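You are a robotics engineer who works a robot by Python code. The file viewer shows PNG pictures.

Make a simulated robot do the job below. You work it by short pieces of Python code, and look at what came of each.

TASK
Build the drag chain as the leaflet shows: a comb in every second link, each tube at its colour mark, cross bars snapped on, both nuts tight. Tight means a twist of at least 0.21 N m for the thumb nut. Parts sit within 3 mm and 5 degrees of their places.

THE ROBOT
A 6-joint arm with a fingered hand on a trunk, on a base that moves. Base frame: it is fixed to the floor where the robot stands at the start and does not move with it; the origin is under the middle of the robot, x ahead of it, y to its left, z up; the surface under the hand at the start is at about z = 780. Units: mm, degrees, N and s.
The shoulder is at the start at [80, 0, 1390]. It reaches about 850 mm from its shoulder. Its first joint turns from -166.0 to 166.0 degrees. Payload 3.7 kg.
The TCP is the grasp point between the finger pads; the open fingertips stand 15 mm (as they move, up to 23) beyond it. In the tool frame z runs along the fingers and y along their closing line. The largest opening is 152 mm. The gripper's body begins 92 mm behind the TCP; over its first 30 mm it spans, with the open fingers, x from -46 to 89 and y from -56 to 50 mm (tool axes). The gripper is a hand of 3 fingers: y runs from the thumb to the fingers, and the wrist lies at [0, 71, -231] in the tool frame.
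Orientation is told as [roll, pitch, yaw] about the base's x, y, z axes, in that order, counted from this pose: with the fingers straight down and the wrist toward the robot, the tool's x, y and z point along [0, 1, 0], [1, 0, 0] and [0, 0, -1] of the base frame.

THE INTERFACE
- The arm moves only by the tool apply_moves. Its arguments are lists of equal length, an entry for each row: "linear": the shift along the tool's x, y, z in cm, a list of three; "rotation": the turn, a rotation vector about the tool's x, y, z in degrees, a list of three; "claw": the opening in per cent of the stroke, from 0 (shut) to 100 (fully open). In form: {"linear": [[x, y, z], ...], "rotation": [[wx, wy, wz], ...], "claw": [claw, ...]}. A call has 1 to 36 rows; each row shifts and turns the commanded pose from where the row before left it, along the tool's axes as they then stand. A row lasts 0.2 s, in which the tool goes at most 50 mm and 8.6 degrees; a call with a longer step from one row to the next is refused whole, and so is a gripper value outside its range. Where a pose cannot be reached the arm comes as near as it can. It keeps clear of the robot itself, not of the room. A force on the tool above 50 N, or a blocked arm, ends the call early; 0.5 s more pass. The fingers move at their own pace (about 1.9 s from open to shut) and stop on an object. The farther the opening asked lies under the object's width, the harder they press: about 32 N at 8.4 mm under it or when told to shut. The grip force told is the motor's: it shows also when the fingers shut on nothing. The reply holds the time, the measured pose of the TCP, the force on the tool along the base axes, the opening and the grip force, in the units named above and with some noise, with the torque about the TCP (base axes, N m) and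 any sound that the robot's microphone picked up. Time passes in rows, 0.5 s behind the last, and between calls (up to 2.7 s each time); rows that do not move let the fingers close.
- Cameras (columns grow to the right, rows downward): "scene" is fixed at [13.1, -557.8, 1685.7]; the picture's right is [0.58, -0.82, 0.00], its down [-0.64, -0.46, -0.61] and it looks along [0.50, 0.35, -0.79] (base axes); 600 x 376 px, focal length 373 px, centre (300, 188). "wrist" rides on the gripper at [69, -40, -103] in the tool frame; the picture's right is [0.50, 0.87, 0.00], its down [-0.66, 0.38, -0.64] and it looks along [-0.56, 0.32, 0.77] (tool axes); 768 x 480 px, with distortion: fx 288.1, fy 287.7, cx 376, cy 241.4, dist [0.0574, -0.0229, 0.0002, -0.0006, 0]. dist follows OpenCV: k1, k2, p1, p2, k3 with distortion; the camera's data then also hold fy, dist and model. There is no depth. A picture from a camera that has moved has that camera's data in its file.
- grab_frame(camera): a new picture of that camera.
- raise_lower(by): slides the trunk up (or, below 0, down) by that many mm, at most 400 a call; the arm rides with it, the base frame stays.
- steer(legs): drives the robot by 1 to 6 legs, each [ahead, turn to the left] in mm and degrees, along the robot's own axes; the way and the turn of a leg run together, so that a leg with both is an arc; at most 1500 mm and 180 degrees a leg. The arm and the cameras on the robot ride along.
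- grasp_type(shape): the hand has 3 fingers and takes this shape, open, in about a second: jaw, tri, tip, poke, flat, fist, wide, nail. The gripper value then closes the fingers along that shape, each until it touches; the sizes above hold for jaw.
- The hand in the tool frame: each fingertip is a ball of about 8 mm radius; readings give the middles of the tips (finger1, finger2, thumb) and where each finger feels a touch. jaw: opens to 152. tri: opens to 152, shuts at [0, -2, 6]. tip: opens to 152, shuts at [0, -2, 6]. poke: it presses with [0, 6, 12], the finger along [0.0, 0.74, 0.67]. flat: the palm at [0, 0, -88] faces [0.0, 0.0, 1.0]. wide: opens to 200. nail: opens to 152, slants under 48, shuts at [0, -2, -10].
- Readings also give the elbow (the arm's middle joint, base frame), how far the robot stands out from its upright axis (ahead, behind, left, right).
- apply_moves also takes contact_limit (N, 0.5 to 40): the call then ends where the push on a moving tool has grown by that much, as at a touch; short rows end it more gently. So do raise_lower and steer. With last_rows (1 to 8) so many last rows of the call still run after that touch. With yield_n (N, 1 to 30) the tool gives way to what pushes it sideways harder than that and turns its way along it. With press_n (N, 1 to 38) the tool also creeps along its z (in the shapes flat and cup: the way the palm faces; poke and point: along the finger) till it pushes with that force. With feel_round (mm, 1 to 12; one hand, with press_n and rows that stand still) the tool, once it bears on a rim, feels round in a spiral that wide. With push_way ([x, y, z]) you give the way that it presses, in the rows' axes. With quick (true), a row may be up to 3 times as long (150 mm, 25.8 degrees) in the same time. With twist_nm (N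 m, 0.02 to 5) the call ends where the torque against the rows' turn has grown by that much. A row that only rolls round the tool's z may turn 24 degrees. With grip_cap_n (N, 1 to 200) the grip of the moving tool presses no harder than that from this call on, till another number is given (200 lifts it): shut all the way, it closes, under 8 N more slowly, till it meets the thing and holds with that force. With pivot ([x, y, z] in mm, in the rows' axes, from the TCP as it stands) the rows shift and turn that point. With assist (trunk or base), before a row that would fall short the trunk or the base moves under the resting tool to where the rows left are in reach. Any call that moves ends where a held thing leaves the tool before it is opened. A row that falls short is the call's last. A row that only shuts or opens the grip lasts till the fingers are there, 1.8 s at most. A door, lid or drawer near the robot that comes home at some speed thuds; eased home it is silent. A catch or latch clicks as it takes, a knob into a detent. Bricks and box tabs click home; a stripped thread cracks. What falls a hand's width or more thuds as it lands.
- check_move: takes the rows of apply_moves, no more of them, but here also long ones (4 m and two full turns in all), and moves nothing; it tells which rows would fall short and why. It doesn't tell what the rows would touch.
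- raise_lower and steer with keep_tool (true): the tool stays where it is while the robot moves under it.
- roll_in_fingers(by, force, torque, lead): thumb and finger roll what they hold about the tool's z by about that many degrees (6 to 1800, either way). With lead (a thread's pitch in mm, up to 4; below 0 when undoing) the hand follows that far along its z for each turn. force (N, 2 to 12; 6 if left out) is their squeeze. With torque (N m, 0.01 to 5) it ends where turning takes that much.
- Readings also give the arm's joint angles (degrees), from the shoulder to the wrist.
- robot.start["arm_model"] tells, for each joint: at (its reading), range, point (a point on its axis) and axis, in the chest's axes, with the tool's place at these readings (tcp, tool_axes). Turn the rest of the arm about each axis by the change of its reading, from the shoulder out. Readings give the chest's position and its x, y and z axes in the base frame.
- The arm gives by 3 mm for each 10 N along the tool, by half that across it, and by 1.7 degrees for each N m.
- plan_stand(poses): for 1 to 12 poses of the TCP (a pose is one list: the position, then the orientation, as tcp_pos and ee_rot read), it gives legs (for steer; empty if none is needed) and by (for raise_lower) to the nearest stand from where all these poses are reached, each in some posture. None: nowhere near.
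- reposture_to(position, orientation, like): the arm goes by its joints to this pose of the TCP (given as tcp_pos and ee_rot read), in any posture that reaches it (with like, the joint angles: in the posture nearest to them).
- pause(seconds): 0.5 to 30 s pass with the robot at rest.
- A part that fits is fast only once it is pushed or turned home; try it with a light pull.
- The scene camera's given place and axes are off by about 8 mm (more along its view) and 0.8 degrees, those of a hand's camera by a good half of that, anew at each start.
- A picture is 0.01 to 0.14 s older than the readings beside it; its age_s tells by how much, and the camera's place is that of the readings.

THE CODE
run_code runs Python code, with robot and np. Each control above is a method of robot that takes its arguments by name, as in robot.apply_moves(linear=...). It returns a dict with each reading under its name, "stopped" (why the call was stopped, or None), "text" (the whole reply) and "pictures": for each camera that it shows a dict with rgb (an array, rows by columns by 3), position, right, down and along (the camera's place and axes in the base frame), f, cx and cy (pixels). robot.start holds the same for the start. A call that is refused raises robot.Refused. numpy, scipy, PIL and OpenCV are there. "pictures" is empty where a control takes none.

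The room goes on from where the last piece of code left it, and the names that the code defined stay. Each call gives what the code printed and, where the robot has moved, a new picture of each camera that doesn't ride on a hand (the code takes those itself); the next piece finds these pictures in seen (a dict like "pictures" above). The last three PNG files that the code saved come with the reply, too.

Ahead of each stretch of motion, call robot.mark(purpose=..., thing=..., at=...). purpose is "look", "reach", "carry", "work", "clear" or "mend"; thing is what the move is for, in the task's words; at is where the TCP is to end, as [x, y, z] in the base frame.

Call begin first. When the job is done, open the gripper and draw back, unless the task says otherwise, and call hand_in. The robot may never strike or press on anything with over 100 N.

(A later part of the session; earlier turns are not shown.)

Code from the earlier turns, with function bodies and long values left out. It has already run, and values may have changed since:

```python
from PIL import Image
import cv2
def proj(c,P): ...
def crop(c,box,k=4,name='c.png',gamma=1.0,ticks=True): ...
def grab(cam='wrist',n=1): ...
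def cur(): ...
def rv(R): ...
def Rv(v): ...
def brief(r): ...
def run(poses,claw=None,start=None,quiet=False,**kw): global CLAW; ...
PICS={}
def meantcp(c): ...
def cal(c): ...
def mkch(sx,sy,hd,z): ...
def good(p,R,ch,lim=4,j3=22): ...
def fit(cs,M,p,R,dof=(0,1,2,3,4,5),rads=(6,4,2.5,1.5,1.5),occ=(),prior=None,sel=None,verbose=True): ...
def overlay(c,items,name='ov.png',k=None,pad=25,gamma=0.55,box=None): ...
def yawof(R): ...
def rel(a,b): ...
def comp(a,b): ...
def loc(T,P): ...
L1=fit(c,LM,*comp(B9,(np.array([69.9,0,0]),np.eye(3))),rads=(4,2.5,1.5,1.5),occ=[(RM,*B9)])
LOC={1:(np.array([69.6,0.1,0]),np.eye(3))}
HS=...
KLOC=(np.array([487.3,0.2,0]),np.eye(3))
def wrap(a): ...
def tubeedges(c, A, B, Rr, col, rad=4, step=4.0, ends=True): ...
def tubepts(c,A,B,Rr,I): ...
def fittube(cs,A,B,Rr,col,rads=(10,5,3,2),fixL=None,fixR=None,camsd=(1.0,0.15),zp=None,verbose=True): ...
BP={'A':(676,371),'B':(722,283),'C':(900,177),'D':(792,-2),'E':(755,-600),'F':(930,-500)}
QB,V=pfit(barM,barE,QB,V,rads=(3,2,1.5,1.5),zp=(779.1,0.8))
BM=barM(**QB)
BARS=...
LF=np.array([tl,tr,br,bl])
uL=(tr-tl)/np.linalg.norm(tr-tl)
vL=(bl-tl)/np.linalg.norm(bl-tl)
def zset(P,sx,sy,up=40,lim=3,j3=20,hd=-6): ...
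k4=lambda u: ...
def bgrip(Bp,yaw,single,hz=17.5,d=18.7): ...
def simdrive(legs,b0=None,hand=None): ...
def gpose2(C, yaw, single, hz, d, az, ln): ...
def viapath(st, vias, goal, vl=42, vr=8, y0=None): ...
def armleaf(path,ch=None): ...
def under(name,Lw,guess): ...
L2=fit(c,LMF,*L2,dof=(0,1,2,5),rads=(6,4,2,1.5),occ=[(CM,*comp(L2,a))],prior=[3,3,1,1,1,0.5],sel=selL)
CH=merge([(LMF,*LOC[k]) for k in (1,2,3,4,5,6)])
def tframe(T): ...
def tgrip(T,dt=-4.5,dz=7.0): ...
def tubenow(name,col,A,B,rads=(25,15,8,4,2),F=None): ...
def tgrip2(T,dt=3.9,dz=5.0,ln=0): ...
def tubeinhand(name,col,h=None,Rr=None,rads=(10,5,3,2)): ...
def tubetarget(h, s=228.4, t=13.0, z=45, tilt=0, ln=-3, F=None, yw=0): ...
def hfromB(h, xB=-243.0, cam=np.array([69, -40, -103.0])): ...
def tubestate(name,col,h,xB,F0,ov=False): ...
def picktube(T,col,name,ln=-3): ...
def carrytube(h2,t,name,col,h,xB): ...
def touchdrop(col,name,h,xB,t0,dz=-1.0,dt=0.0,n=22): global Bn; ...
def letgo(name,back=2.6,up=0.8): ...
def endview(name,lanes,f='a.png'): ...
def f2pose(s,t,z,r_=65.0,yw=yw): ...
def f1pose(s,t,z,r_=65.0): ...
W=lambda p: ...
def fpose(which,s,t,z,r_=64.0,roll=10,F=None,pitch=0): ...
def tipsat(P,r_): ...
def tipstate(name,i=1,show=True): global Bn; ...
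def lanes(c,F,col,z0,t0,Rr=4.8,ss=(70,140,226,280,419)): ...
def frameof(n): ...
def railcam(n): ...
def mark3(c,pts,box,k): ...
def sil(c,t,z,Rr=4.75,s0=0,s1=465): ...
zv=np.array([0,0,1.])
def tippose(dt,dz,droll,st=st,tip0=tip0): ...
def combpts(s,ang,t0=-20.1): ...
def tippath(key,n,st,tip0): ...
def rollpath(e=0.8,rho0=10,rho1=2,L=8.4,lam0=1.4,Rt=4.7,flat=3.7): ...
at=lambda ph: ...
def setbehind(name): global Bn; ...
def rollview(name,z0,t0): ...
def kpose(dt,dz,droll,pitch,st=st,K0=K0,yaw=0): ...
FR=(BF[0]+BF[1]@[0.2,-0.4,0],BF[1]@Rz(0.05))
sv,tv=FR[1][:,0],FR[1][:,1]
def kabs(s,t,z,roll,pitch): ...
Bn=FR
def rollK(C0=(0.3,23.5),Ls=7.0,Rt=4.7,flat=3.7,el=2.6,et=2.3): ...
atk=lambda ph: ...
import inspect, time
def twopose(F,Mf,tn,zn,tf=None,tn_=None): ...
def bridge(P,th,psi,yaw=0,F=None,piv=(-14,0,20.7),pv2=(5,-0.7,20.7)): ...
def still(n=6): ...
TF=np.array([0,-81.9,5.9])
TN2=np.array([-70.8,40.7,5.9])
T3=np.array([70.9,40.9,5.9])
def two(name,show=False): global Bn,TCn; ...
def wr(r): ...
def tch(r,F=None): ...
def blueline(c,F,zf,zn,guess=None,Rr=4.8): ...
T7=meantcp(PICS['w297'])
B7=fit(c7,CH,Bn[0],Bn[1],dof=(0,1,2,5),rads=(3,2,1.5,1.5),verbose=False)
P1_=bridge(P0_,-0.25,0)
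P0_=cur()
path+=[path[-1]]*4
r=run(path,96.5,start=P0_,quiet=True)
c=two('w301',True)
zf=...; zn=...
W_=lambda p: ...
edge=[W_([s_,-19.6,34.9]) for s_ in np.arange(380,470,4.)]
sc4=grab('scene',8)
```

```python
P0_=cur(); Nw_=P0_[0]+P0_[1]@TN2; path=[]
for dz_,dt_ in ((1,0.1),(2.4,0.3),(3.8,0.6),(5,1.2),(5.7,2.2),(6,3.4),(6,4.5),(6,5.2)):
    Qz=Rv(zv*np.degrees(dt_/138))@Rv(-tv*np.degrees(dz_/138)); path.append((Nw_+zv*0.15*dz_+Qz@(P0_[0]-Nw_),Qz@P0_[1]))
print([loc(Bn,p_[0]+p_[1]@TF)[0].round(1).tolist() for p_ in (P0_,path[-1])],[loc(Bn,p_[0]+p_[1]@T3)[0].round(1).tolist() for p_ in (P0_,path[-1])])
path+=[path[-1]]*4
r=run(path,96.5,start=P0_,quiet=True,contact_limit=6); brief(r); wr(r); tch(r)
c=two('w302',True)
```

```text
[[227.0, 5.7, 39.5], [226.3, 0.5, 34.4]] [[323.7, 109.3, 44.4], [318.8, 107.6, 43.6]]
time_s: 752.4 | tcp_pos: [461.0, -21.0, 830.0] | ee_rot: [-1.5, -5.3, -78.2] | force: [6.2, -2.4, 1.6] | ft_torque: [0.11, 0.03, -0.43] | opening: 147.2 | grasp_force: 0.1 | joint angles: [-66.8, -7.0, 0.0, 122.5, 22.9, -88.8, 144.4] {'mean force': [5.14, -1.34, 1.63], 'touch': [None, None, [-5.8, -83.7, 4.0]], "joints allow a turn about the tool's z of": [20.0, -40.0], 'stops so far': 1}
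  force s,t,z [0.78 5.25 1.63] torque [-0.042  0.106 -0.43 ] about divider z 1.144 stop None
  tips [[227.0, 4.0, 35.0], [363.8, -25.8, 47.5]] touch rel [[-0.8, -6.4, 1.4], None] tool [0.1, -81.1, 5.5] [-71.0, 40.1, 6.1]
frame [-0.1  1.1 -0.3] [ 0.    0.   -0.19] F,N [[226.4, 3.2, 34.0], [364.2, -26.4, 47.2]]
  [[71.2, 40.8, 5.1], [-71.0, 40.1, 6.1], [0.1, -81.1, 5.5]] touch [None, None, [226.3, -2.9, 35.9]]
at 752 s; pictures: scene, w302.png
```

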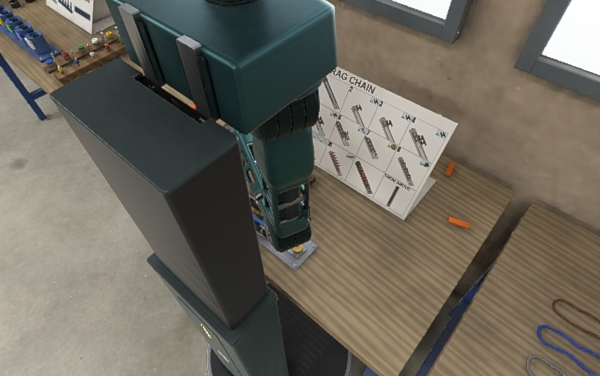

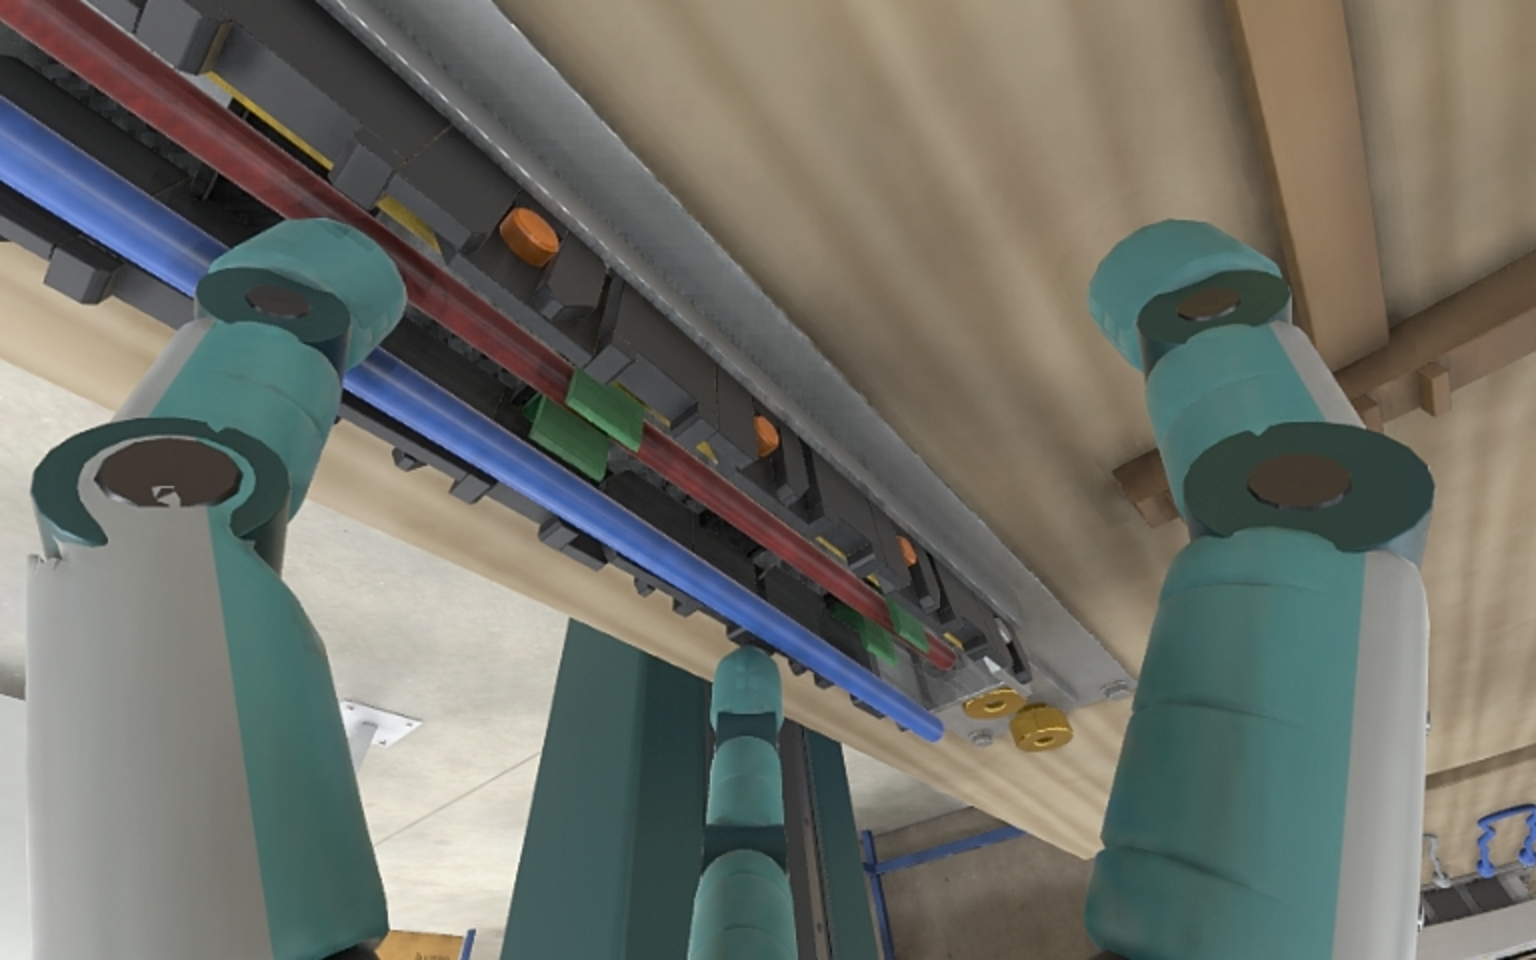

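```python
for zf,zn in ((32,34),(33.5,36.5),(35.5,37.5)): blueline(c,Bn,zf,zn,guess=(0,-16))
W_=lambda p:Bn[0]+Bn[1]@np.array(p,float)
edge=[W_([s_,-19.6,34.9]) for s_ in np.arange(380,470,4.)]
Image.fromarray(mark3(c,[(edge,(255,255,0))],(400,295,520,395),10)).save('a.png')
print(KLOC if 'KLOC' in globals() else None)
overlay(c,[(CH,*Bn)],'b.png',k=3,box=(100,120,560,400))
```

```text
blu [470.8 313.2 815.8] [ 405.3 -166.3  824. ] R 4.8 L 484.0 yaw -97.78 n [(119, 0, 5)] rms 0.48
 free [-29.4   0.8  33.8] [454.3 -11.3  41.9] | t at given z [(5, 28.9, -4.9), (140, 30.8, -8.7), (224, 32.0, -11.0), (280, 32.8, -12.5), (366, 34.0, -14.9), (467, 35.4, -17.7)]
blu [471.4 313.5 816.3] [ 405.5 -165.9  824.1] R 4.8 L 484.0 yaw -97.83 n [(119, 0, 5)] rms 0.48
 free [-29.8   1.4  34.3] [454.  -11.2  42.1] | t at given z [(5, 28.9, -4.9), (140, 31.7, -7.8), (224, 33.5, -9.6), (280, 34.7, -10.8), (366, 36.5, -12.7), (467, 38.6, -14.8)]
blu [469.3 314.3 814.1] [ 405.8 -165.4  824.4] R 4.8 L 484.0 yaw -97.55 n [(119, 0, 5)] rms 0.55
 free [-30.3  -0.8  32. ] [453.4 -10.9  42.3] | t at given z [(5, 32.4, -1.9), (140, 34.3, -5.6), (224, 35.5, -7.9), (280, 36.3, -9.4), (366, 37.5, -11.8), (467, 38.9, -14.6)]
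(array([487.3,   0.2,   0. ]), array([[1., 0., 0.],
       [0., 1., 0.],
       [0., 0., 1.]]))
at 752 s; pictures: a.png, b.png
```

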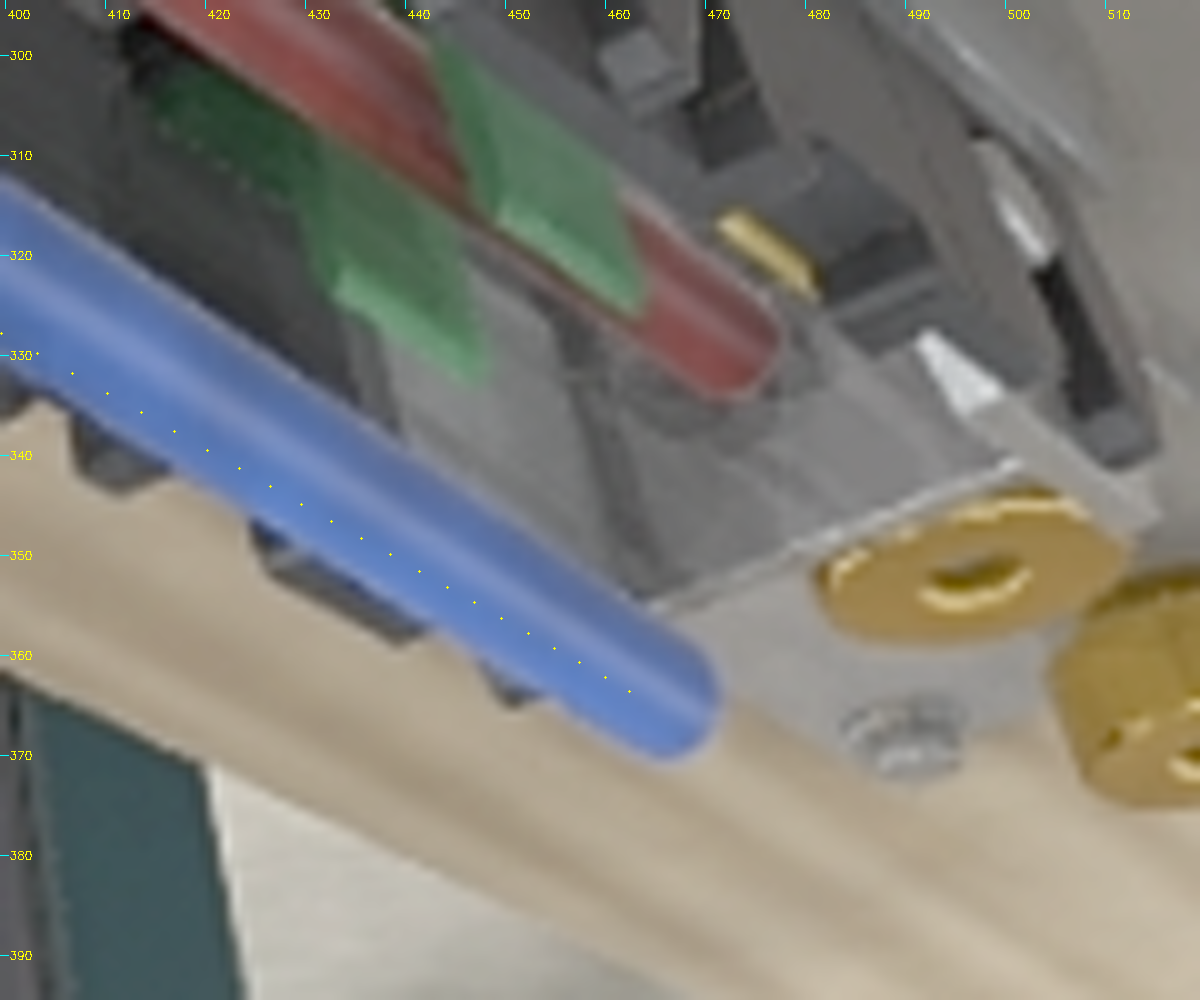

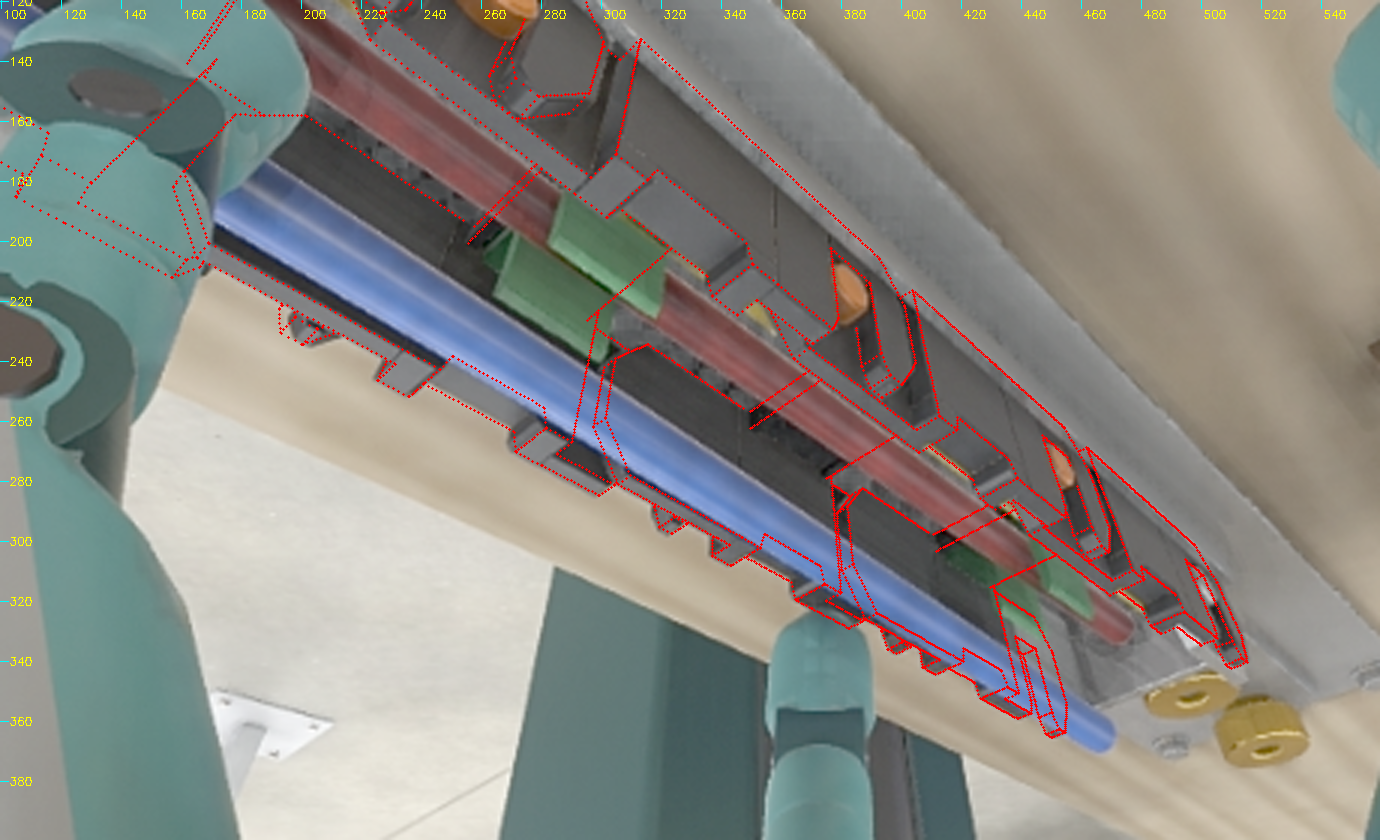

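```python
def tubeplane(name,guess,ss=(5,140,224,280,366,464),z0=32):
    c=cal(name); F_=fit(c,CH,FR[0]+[0,0,-.3],FR[1],dof=(0,1,2,5),rads=(5,3,2,1.5),verbose=False); F_=fit(c,CH,*F_,rads=(2,1.5,1.2),verbose=False)
    W=lambda p:F_[0]+F_[1]@np.array(p,float)
    T=fittube([c],W(guess[0]),W(guess[1]),4.8,'blu',rads=(8,4,2,1.5),fixL=484,fixR=4.8,camsd=(0.001,0.001),verbose=False); A,B=loc(F_,T[0])[0],loc(F_,T[1])[0]
    cp_=loc(F_,c['position'])[0]; n=np.cross(A-cp_,B-cp_); TC_=meantcp(PICS[name])
    print(name,'rot',rv(rel(FR,F_)[1]).round(2),'cam',cp_.round(1),'dt/dz',(-n[2]/n[1]).round(2),'t at z',z0,[round(float(cp_[1]-(n[0]*(s-cp_[0])+n[2]*(z0-cp_[2]))/n[1]),1) for s in ss],'free',A.round(1),B.round(1),'B ray@467',(cp_+(B-cp_)*(467-cp_[0])/(B[0]-cp_[0])).round(1),'F',loc(F_,TC_[0]+TC_[1]@TF)[0].round(1))
    return F_
tubeplane('w295',([-14,0,21],[468,0,21]),z0=21.1); tubeplane('w297',([-14,0,21],[468,0,21]),z0=21.1)
tubeplane('w300',([-14,0,26],[468,-16,46])); tubeplane('w301',([-14,0,28],[468,-16,37])); F302=tubeplane('w302',([-14,-2,30],[468,-16,37]))
```

```text
w295 rot [-0.5   0.01 -0.1 ] cam [247.8  89.2 154.7] dt/dz 0.66 t at z 21.1 [2.5, 1.5, 0.9, 0.4, -0.2, -1.0] free [-20.4   5.1  24.6] [463.5   0.6  23.6] B ray@467 [467.   -0.8  21.5] F [229.2  10.1  54.7]
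w297 rot [-0.28 -0.23 -0.05] cam [246.6  92.4 129.9] dt/dz 0.85 t at z 21.1 [-0.6, -0.3, -0.1, -0.0, 0.1, 0.3] free [-12.5   4.1  26.7] [471.4  -1.1  19.4] B ray@467 [467.    0.7  21.5] F [229.1  13.   30. ]
w300 rot [-0.04 -0.03 -0.18] cam [243.7  84.4 143.7] dt/dz 0.87 t at z 32 [3.9, -5.3, -11.1, -14.9, -20.8, -27.5] free [-26.4   7.8  34.1] [456.9 -12.2  49. ] B ray@467 [467.  -16.8  44.6] F [227.2   5.1  43.5]
w301 rot [-0.22 -0.18 -0.19] cam [243.4  84.6 139.8] dt/dz 0.88 t at z 32 [2.5, -4.4, -8.7, -11.6, -16.0, -21.0] free [-30.4   5.7  33.6] [453.2 -10.6  43.3] B ray@467 [467.  -16.9  36.9] F [227.6   5.5  39.4]
w302 rot [-0.14 -0.13 -0.14] cam [236.   82.2 136.2] dt/dz 0.9 t at z 32 [-2.6, -7.9, -11.2, -13.4, -16.8, -20.7] free [-28.1   1.9  35.6] [455.7 -12.   41.3] B ray@467 [467.  -16.8  36.4] F [226.    3.5  34.6]
at 752 s; pictures: none, as the robot has not moved
```

```python
def tuberes(name,guess):
    c=cal(name); F_=fit(c,CH,FR[0]+[0,0,-.3],FR[1],dof=(0,1,2,5),rads=(5,3,2,1.5),verbose=False)
    W=lambda p:F_[0]+F_[1]@np.array(p,float)
    T=fittube([c],W(guess[0]),W(guess[1]),4.8,'blu',rads=(8,4,2,1.5),fixL=484,fixR=4.8,camsd=(0.001,0.001),verbose=False)
    I,uv,n=tubeedges(c,T[0],T[1],4.8,'blu',3); P_=tubepts(c,T[0],T[1],4.8,I)[0]; res=((uv-proj(c,P_))*n).sum(1)*np.linalg.norm(P_-c['position'],axis=1)/288; s_=loc(F_,T[0])[0][0]+I[:,0]*484
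    out=[]
    for a in range(170,470,30):
        m=(s_>=a)&(s_<a+30); v=[np.median(res[m&(I[:,1]==sg)]) if (m&(I[:,1]==sg)).sum()>1 else np.nan for sg in (1,-1)]
        out.append(f'{a}:{(v[0]-v[1])/2:.2f}/{(v[0]+v[1])/2:.2f}')
    print(name,' '.join(out))
tuberes('w299',([-14,0,21],[468,-16,60])); tuberes('w301',([-14,0,28],[468,-16,37])); tuberes('w302',([-14,-2,30],[468,-16,37]))
```

```text
w299 170:-0.08/-0.04 200:-0.07/-0.01 230:-0.01/0.08 260:0.05/0.02 290:0.13/-0.00 320:0.11/0.08 350:0.10/0.14 380:0.01/0.08 410:-0.20/-0.17 440:-0.20/-0.15
w301 170:-0.11/-0.04 200:0.01/0.02 230:0.04/0.04 260:0.01/-0.03 290:0.02/0.04 320:0.05/0.08 350:0.07/0.07 380:0.02/0.08 410:-0.25/-0.18 440:-0.03/-0.29
w302 170:0.06/0.12 200:0.06/0.02 230:-0.02/-0.01 260:0.08/0.08 290:-0.05/-0.14 320:0.06/0.13 350:0.11/0.17 380:0.09/0.15 410:-0.16/-0.04 440:0.14/-0.19
at 752 s; pictures: none, as the robot has not moved
```

```python
P0_=cur(); Nw_=P0_[0]+P0_[1]@TN2; path=[]
for dt_ in (1.2,2.6,3.8,4.8,5.5,6.0):
    Qz=Rv(zv*np.degrees(-dt_/138)); path.append((Nw_+Qz@(P0_[0]-Nw_),Qz@P0_[1]))
path+=[path[-1]]*4
r=run(path,96.5,start=P0_,quiet=True); brief(r); wr(r); tch(r)
c=two('w303',True); tubeplane('w303',([-14,0,30],[468,-15,33]))
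```

```text
time_s: 754.5 | tcp_pos: [461.1, -20.8, 828.9] | ee_rot: [-1.9, -5.3, -79.6] | force: [0.0, 0.4, 0.3] | ft_torque: [-0.02, 0.02, 0.01] | opening: 148.0 | grasp_force: 0.1 | joint angles: [-66.2, -7.3, 0.0, 122.5, 22.8, -88.5, 145.1] {'mean force': [-0.34, 0.28, -0.25], "joints allow a turn about the tool's z of": [20.0, -50.0], 'stops so far': 1}
  force s,t,z [-0.24 -0.37 -0.25] torque [-0.018 -0.022  0.01 ] about divider z -0.095 stop None
  tips [[225.4, 4.9, 33.6], [362.7, -28.5, 46.8]] touch rel [None, None] tool [0.5, -82.4, 5.7] [-71.0, 40.1, 6.1]
frame [-0.2  1.3 -1. ] [ 0.    0.   -0.43] F,N [[227.1, 5.9, 33.6], [364.3, -26.3, 47.3]]
  [[71.2, 40.8, 5.1], [-71.0, 40.1, 6.1], [0.5, -82.4, 5.7]] touch None
w303 rot [-0.29 -0.07 -0.36] cam [238.4  84.6 135.1] dt/dz 0.85 t at z 32 [-5.4, -4.1, -3.3, -2.8, -2.0, -1.1] free [-10.3  -5.   32.6] [473.7  -6.2  26. ] B ray@467 [467.   -3.6  29.1] F [227.1   5.9  33.7]
at 755 s; pictures: scene, w303.png
```

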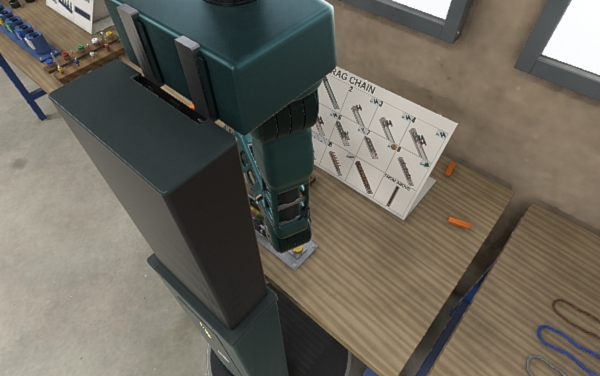

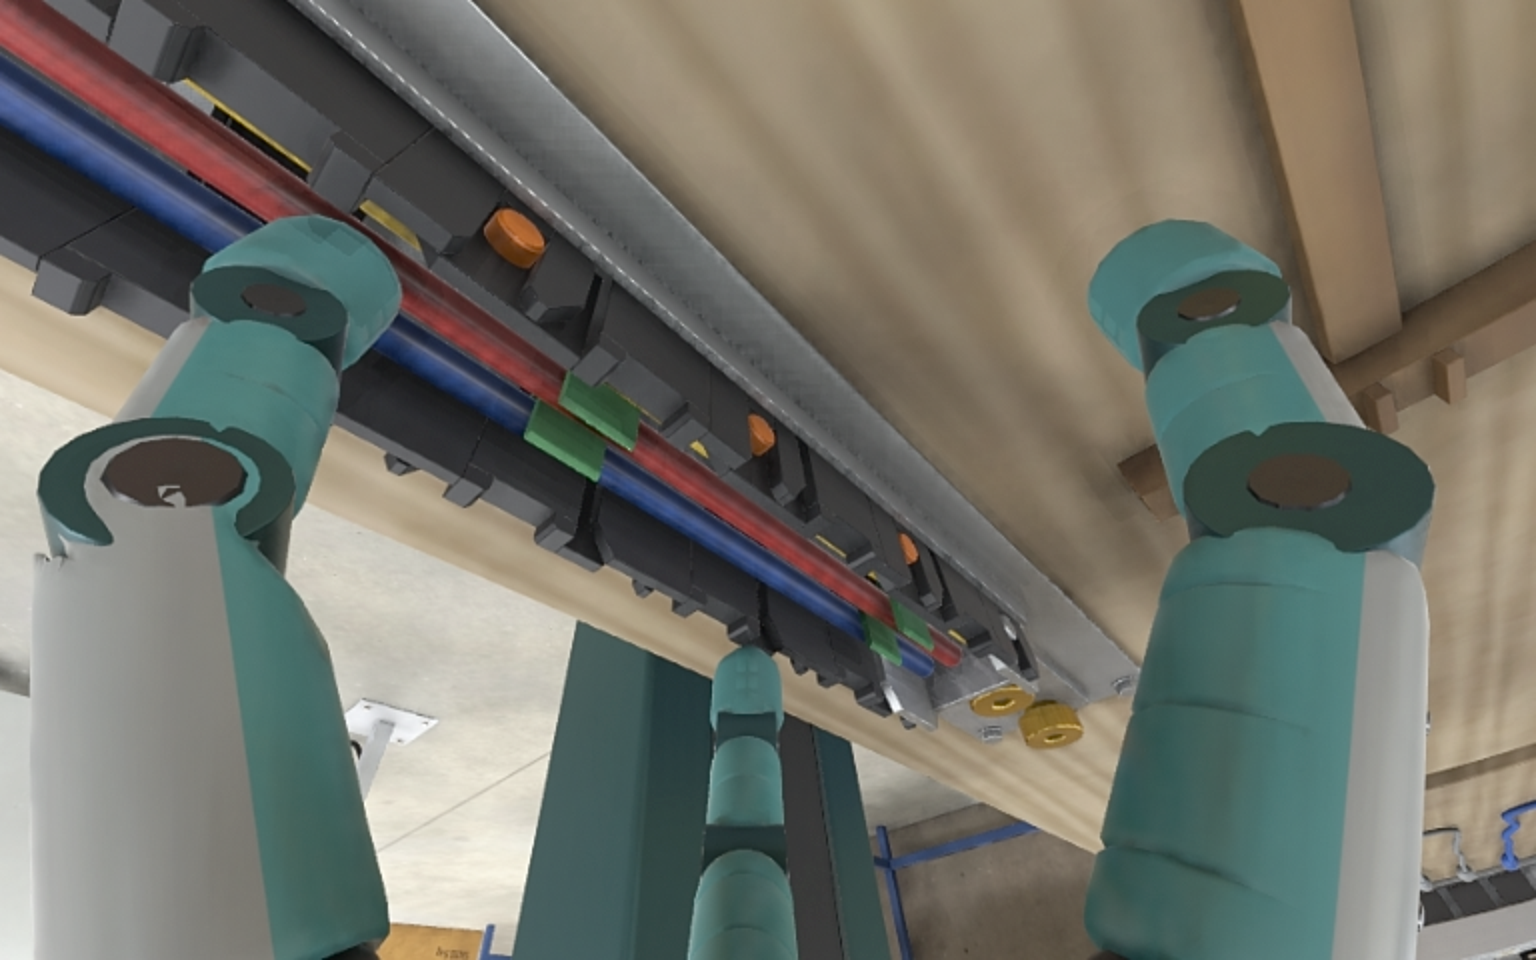

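```python
c=cal('w303'); W_=lambda p:Bn[0]+Bn[1]@np.array(p,float)
pts=[]
for t_,col in ((-13.7,(0,255,255)),(0,(255,255,0))):
    A_,B_2=W_([-14.5,t_,11.3]),W_([468.5,t_,11.3]); I_=np.array([(l,sg,0.) for l in np.arange(0.35,1.001,0.008) for sg in (-1,1)]+[(1,0,a) for a in np.radians(np.arange(-80,81,20))])
    pts.append((tubepts(c,A_,B_2,4.8,I_)[0],col))
Image.fromarray(mark3(c,pts,(0,0,180,140),7)).save('a.png'); Image.fromarray(mark3(c,pts,(350,250,500,370),8)).save('b.png')
```

```text
at 755 s; pictures: a.png, b.png
```

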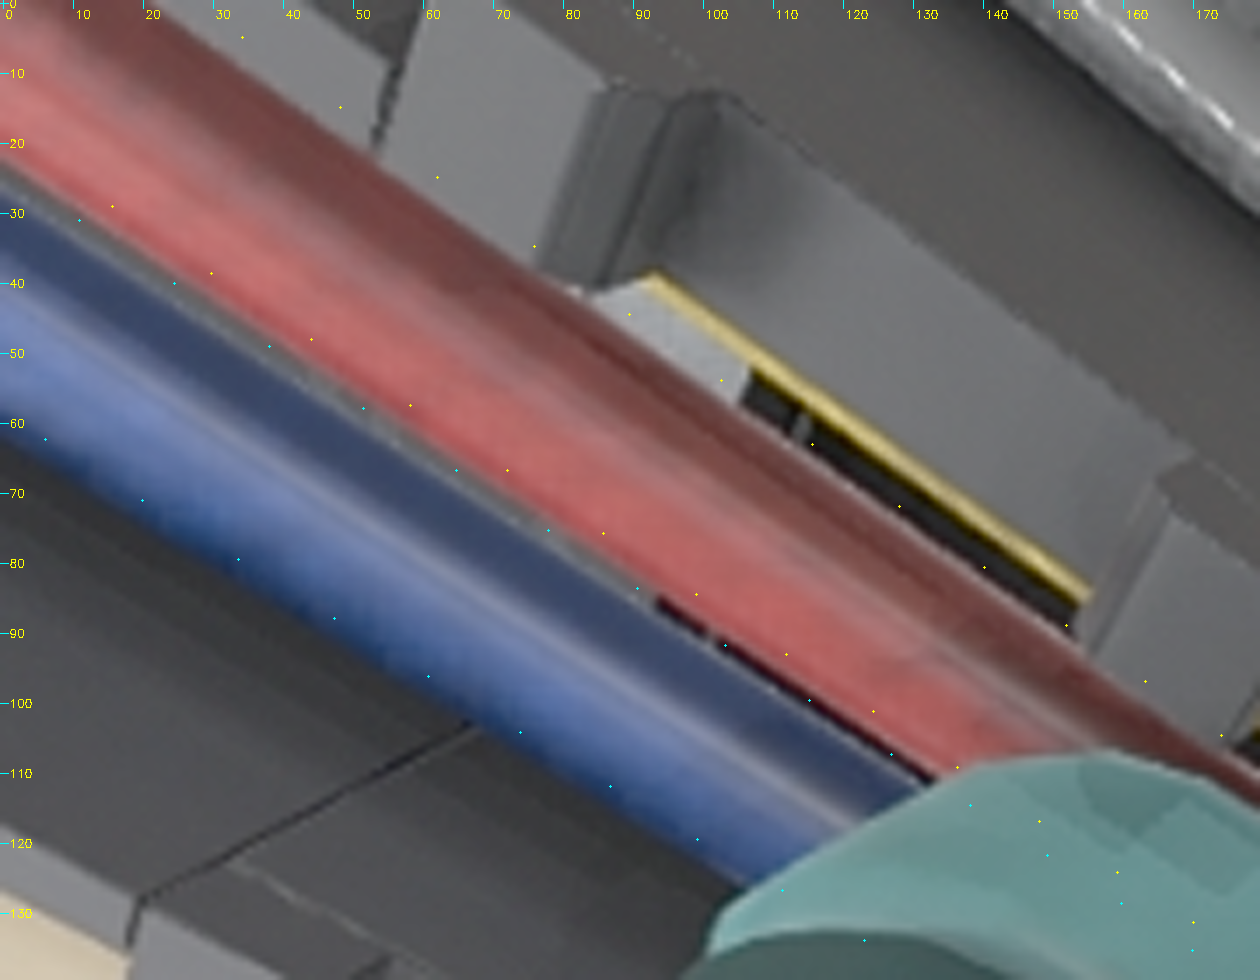

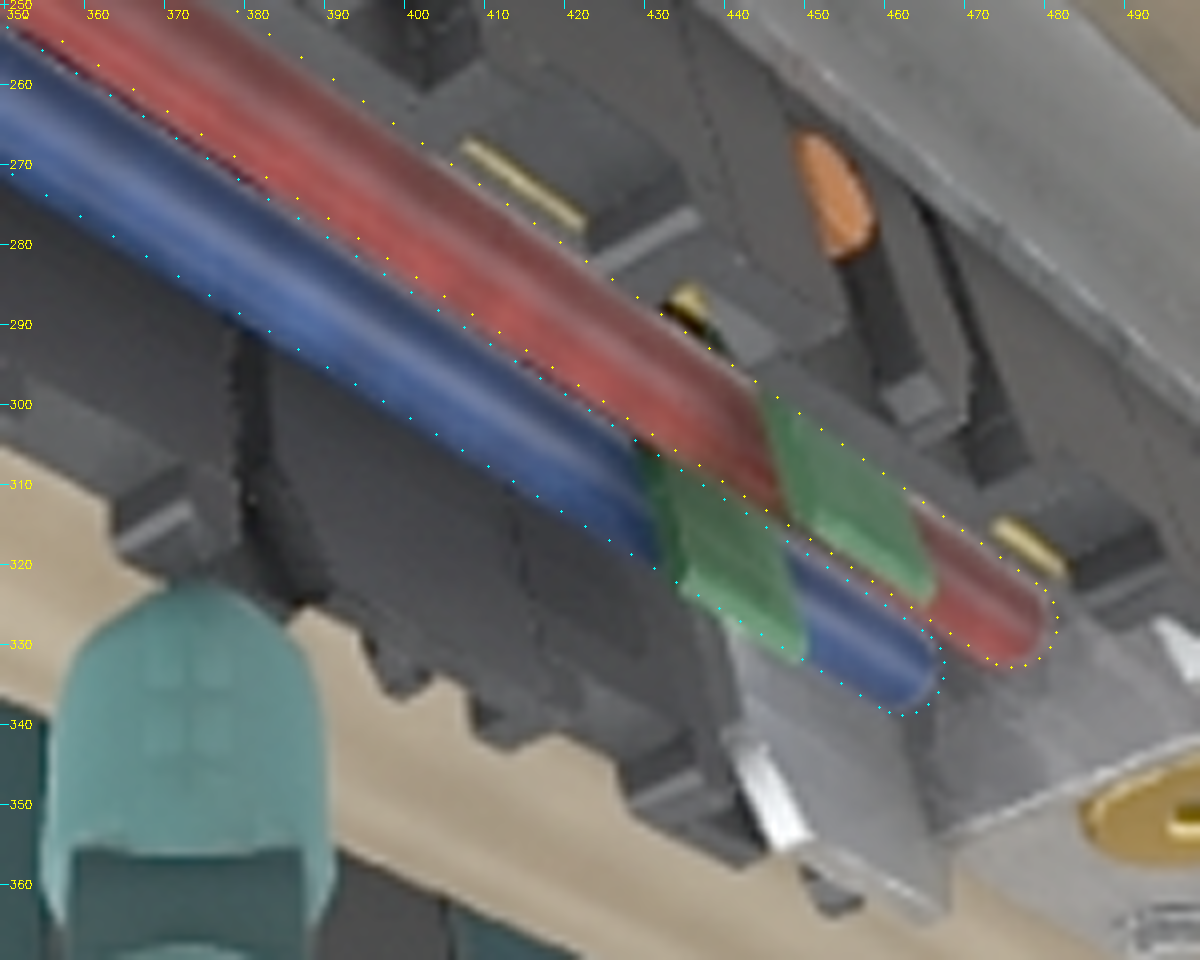

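```python
print({k:(np.round(v[0],1),round(yawof(v[1]),1)) if isinstance(v,tuple) else v for k,v in BARS.items()}); print(BP if 'BP' in globals() else '', QB)
print([np.round(np.array(s).min(0),1).tolist()+np.round(np.array(s).max(0),1).tolist() for s in BM.solids]); print(L1,L2, HS.shape, HS.round(0).tolist()[:60])
```

```text
{'A': (array([674.8, 370.6, 779.1]), np.float64(-136.9)), 'B': (array([719.2, 285. , 779.1]), np.float64(-71.9)), 'C': (array([895. , 181.5, 779.1]), np.float64(-147.1)), 'D': (array([789.3,   1.5, 779.1]), np.float64(-51.5)), 'E': (array([ 729.5, -597.1,  778.8]), np.float64(-169.1)), 'F': (array([ 905.6, -506.9,  778.8]), np.float64(-88.4))}
{'A': (676, 371), 'B': (722, 283), 'C': (900, 177), 'D': (792, -2), 'E': (755, -600), 'F': (930, -500)} {'a': 7.71896705393539, 'b': 28.488691951065668, 'g': 2.785831264472681, 'H': 10.649726864943489}
[[-7.7, -28.5, 2.8, 7.7, 28.5, 10.6], [-6.0, -19.2, 0.0, 6.0, -16.8, 2.8], [-6.0, 16.8, 0.0, 6.0, 19.2, 2.8]]
(array([459.18793995, 218.03708741, 790.98210304]), array([[-0.11130892,  0.993778  ,  0.00395029],
       [-0.99377187, -0.11132756,  0.00486264],
       [ 0.00527216, -0.00338444,  0.99998037]])) (array([451.49392147, 145.28658836, 783.53738316]), array([[-0.10832523,  0.99411551,  0.        ],
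       [-0.99411551, -0.10832523,  0.        ],
       [ 0.        ,  0.        ,  1.        ]])) (10, 4) [[28.0, 16.0, 6.0, 12.0], [-28.0, 16.0, 6.0, 12.0], [0.0, -32.0, 6.0, 12.0], [52.0, 30.0, -48.0, 16.0], [-52.0, 30.0, -48.0, 16.0], [0.0, -60.0, -48.0, 16.0], [75.0, -43.0, -105.0, 32.0], [0.0, 0.0, -120.0, 55.0], [0.0, 30.0, -170.0, 55.0], [0.0, 71.0, -231.0, 60.0]]
at 755 s; pictures: none, as the robot has not moved
```

```python
ctr=LF[0]+uL*160+vL*255
best=[]
for k,c_ in PICS.items():
    try:
        d=ctr-c_['position']; u=proj(c_,ctr)
        if d@c_['along']>0 and 60<u[0]<700 and 60<u[1]<420: best.append((round(np.linalg.norm(d)),k,round(abs(np.cross(uL,vL)@d)/np.linalg.norm(d),2)))
    except Exception: pass
print(sorted(best)[:10])
ims=[]
for _,k,_ in sorted([b for b in best if b[2]>0.45])[:2]:
    c_=cal(k); a_,b_=np.meshgrid(np.arange(0,421,0.25),np.arange(195,306,0.25)); P_=LF[0]+a_[...,None]*uL+b_[...,None]*vL
    q=proj(c_,P_.reshape(-1,3)).reshape(*a_.shape,2).astype(np.float32); ims.append(cv2.remap(c_['rgb'],q[...,0],q[...,1],cv2.INTER_CUBIC))
Image.fromarray(np.vstack(ims)).save('a.png')
best=[]
for nm,Bp_ in BARS.items():
    for k,c_ in PICS.items():
        try:
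            d=Bp_[0]-c_['position']; u=proj(c_,Bp_[0])
            if d@c_['along']>0 and 40<u[0]<730 and 40<u[1]<440: best.append((round(np.linalg.norm(d)),k,nm,round(np.degrees(np.arcsin(-d[2]/np.linalg.norm(d))))))
        except Exception: pass
print(sorted(best)[:12]); ims=[]
for _,k,nm,_ in sorted(best)[:12:2]:
    c_=cal(k); u=proj(c_,BARS[nm][0]).round().astype(int); x0,y0=np.clip(u[0]-55,0,658),np.clip(u[1]-45,0,390); ims.append(crop(c_,(x0,y0,x0+110,y0+90),5,None,0.8))
Image.fromarray(np.vstack([np.hstack(ims[:3]),np.hstack(ims[3:6])])).save('b.png')
```

```text
[(270, 'w2', np.float64(0.93)), (304, 'w252', np.float64(0.51)), (304, 'w253', np.float64(0.51)), (333, 'w257', np.float64(0.62)), (337, 'w259', np.float64(0.65)), (349, 'w5', np.float64(0.75)), (361, 'w266', np.float64(0.71)), (370, 'w210', np.float64(0.1)), (372, 'w58', np.float64(0.97)), (378, 'w4', np.float64(0.94))]
[(122, 'w69', 'B', 75), (122, 'w69g', 'B', 75), (143, 'w234', 'E', 57), (143, 'w234g', 'E', 57), (146, 'w70', 'B', 78), (163, 'w69', 'A', 46), (163, 'w69g', 'A', 46), (164, 'w66g', 'A', 50), (168, 'w43g', 'B', 60), (178, 'w66', 'A', 55), (180, 'w211', 'D', 45), (180, 'w212', 'D', 45)]
at 755 s; pictures: a.png, b.png
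```

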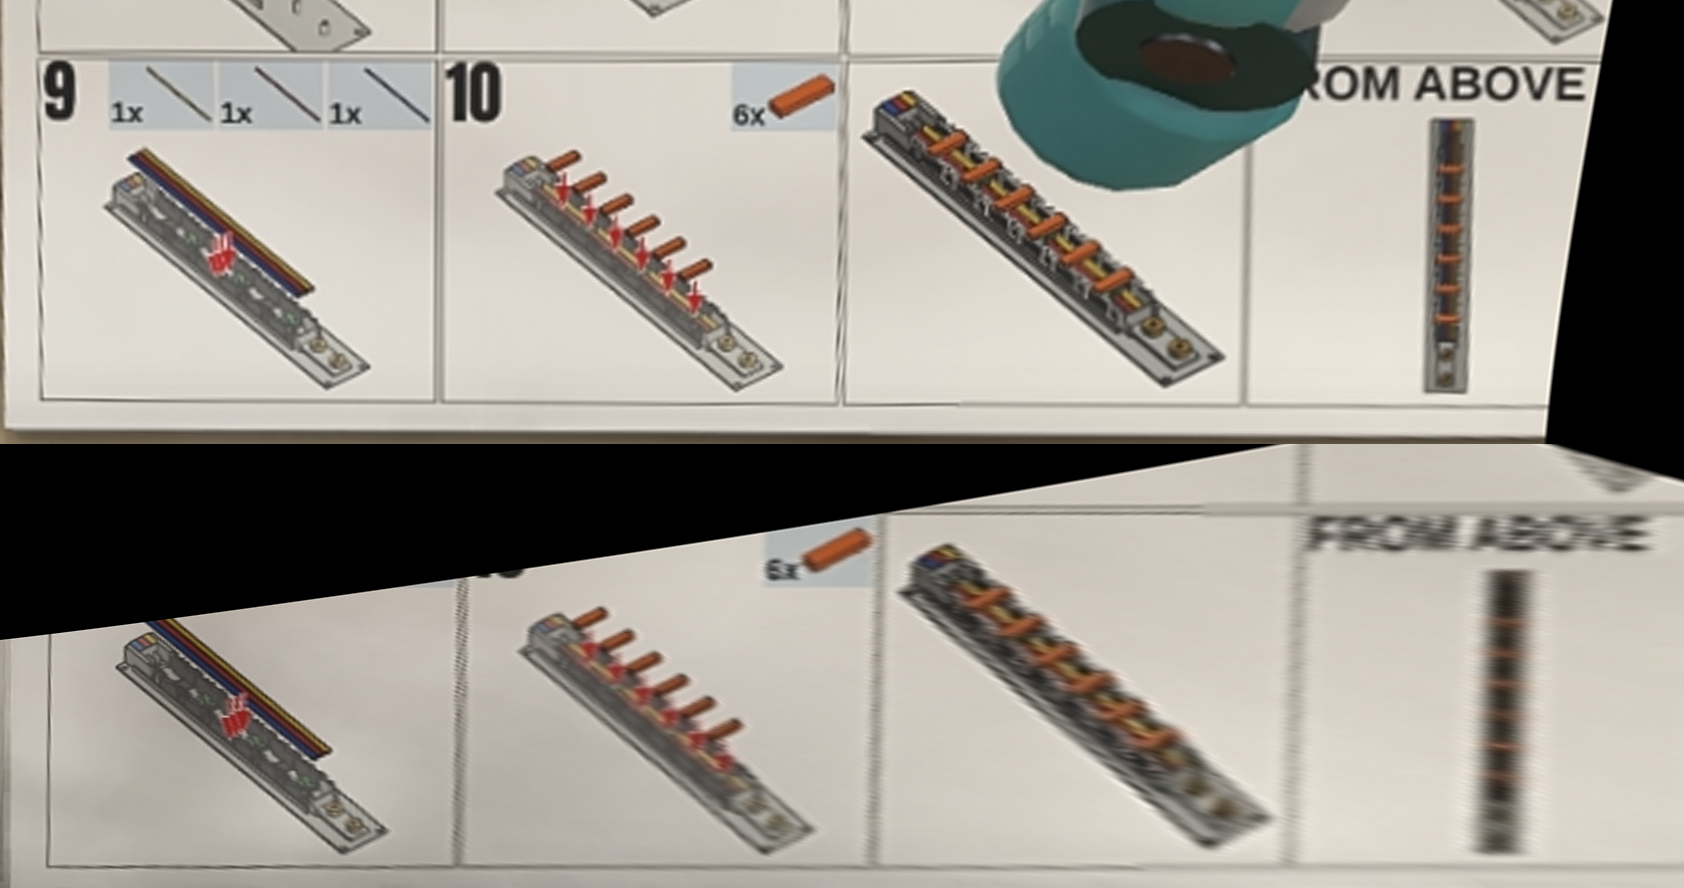

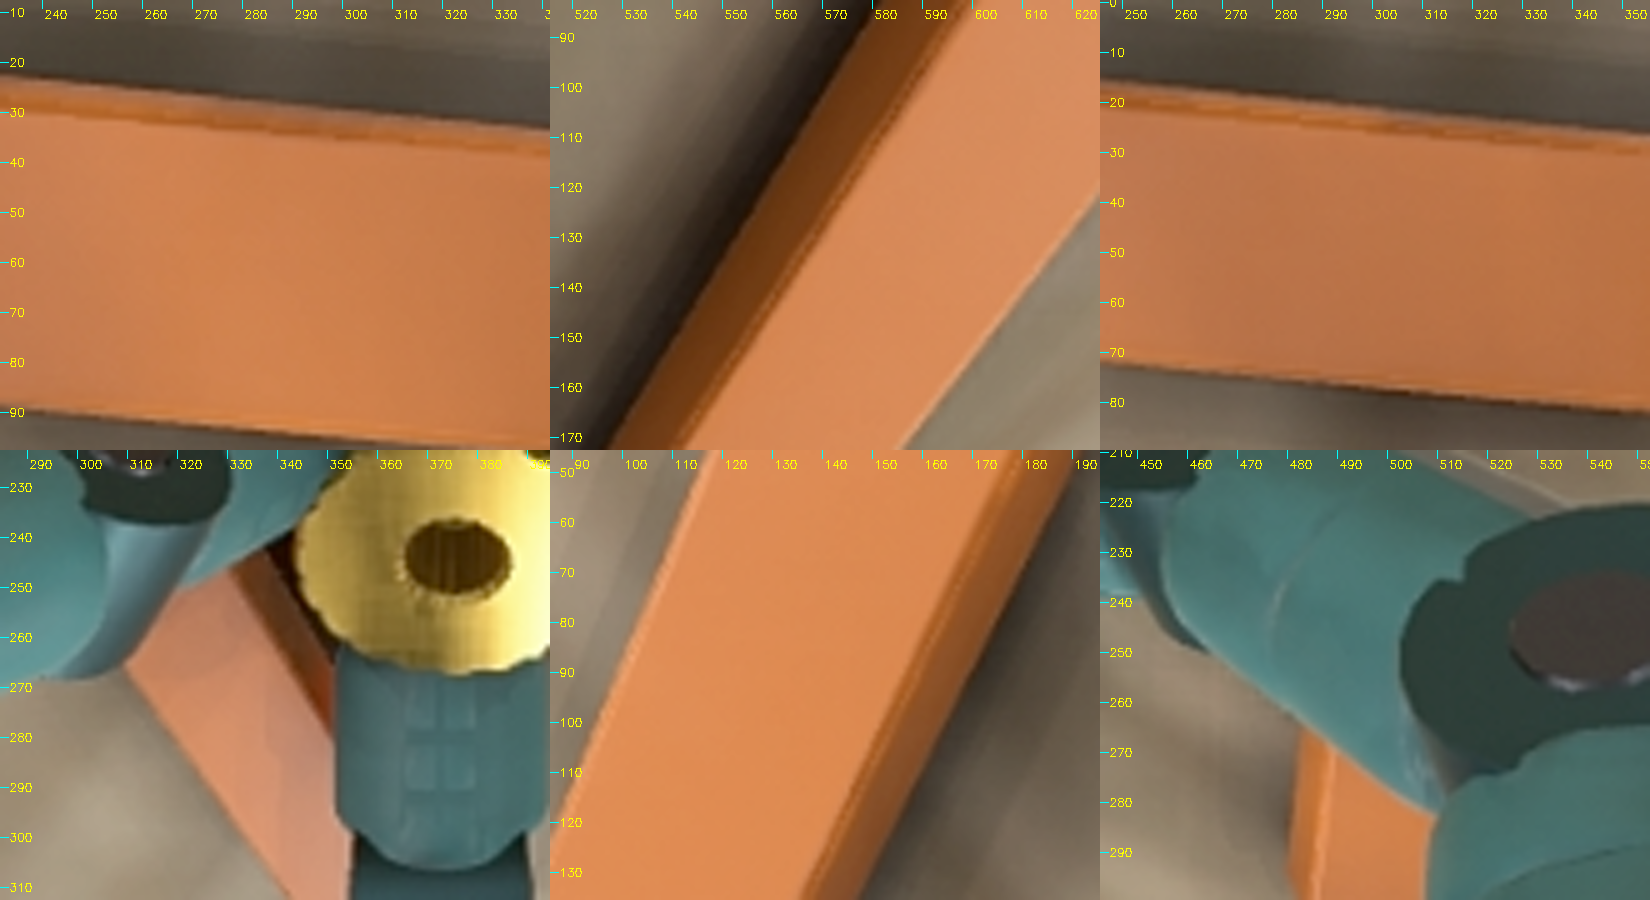

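```python
OFF={'thumb':180,'f1':60,'f2':-60}
def pickopts(nm):
    y=yawof(BARS[nm][1])+90; return [(sg,wrap(y+e-OFF[sg])) for sg in OFF for e in (0,180)]
def seat(k,F=None): F=F or FR; return comp(F,(np.array([LOC[k][0][0] if isinstance(LOC[k],tuple) else LOC[k][0],0,28.2]),np.eye(3)))
def placeopts(sg): y=yawof(FR[1])+90; return [wrap(y+e-OFF[sg]) for e in (0,180)]
print(LOC)
def okq(P,ch,fam,up=45):
    a=[q for q in good(*P,ch,5,25) if (q[6]>0)==(fam=='R') and abs(q[6])<160]
    if not a: return None
    b=[q for q in good(P[0]+[0,0,up],P[1],ch,3,22) if (q[6]>0)==(fam=='R')]
    return a[0] if b else None
import itertools
def standscore(sx,sy,z,fam,hd=-6.3,bars='ABCD'):
    ch=mkch(sx,sy,hd,z); pk={n:[(sg,y,q) for sg,y in pickopts(n) for q in [okq(bgrip(BARS[n],y,sg),ch,fam)] if q is not None] for n in bars}
    if not all(pk.values()): return None
    pl={(k,sg):[(y,q) for y in placeopts(sg) for q in [okq(bgrip(seat(k),y,sg),ch,fam,30)] if q is not None] for k in range(1,7) for sg in OFF}
    tab={}
    for n in bars:
        for k in range(1,7):
            o=[(np.abs(q-q2).max(),sg,y,y2) for sg,y,q in pk[n] for y2,q2 in pl[k,sg]]
            if o: tab[n,k]=min(o)
    return tab
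res=[]
t0=time.time()
for sx in (300,340,380,411):
  for sy in (-60,0,60,120,180,240):
    for z in (1280,1340,1400,1450):
        tab=standscore(sx-0.113*(175-sy)*(sx>400),sy,z,'R')
        if tab: 
            ks=sorted({k for n,k in tab}); best=None
            for pm in itertools.permutations(ks,4):
                if all((n,k) in tab for n,k in zip('ABCD',pm)):
                    sc_=sum(tab[n,k][0] for n,k in zip('ABCD',pm))
                    if best is None or sc_<best[0]: best=(round(sc_),pm)
            print(sx,sy,z,'links',ks,best)
print(time.time()-t0)
```

```text
{1: (array([69.6,  0.1,  0. ]), array([[1., 0., 0.],
       [0., 1., 0.],
       [0., 0., 1.]])), 2: (array([139.9,   0.6,   0. ]), array([[1., 0., 0.],
       [0., 1., 0.],
       [0., 0., 1.]])), 3: (array([209.4,  -0.3,   0. ]), array([[1., 0., 0.],
       [0., 1., 0.],
       [0., 0., 1.]])), 4: (array([279.6,   0.2,   0. ]), array([[1., 0., 0.],
       [0., 1., 0.],
       [0., 0., 1.]])), 5: (array([349.4,   0. ,   0. ]), array([[1., 0., 0.],
       [0., 1., 0.],
       [0., 0., 1.]])), 6: (array([418.6,   0.1,   0. ]), array([[1., 0., 0.],
       [0., 1., 0.],
       [0., 0., 1.]]))}
340 0 1280 links [1] None
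380 -60 1280 links [1] None
380 0 1280 links [1] None
380 0 1340 links [1, 2, 6] None
380 60 1340 links [1, 5, 6] None
380 120 1280 links [6] None
380 120 1340 links [4, 5, 6] None
380 180 1280 links [6] None
380 180 1340 links [3, 4, 5, 6] None
380 240 1340 links [2, 3, 4, 5, 6] None
411 -60 1280 links [1] None
411 -60 1340 links [1, 2, 3] None
411 0 1280 links [1] None
411 0 1340 links [1, 2, 6] None
411 60 1340 links [1, 5, 6] None
411 120 1280 links [6] None
411 120 1340 links [1, 4, 5, 6] None
411 120 1400 links [1, 3, 4, 5, 6] None
411 180 1280 links [6] None
411 180 1340 links [3, 4, 5, 6] None
411 180 1400 links [2, 3, 4, 5, 6] None
411 240 1340 links [2, 3, 4, 5, 6] None
411 240 1400 links [1, 2, 3, 4, 5, 6] None
2.839256763458252
at 755 s; pictures: none, as the robot has not moved
```

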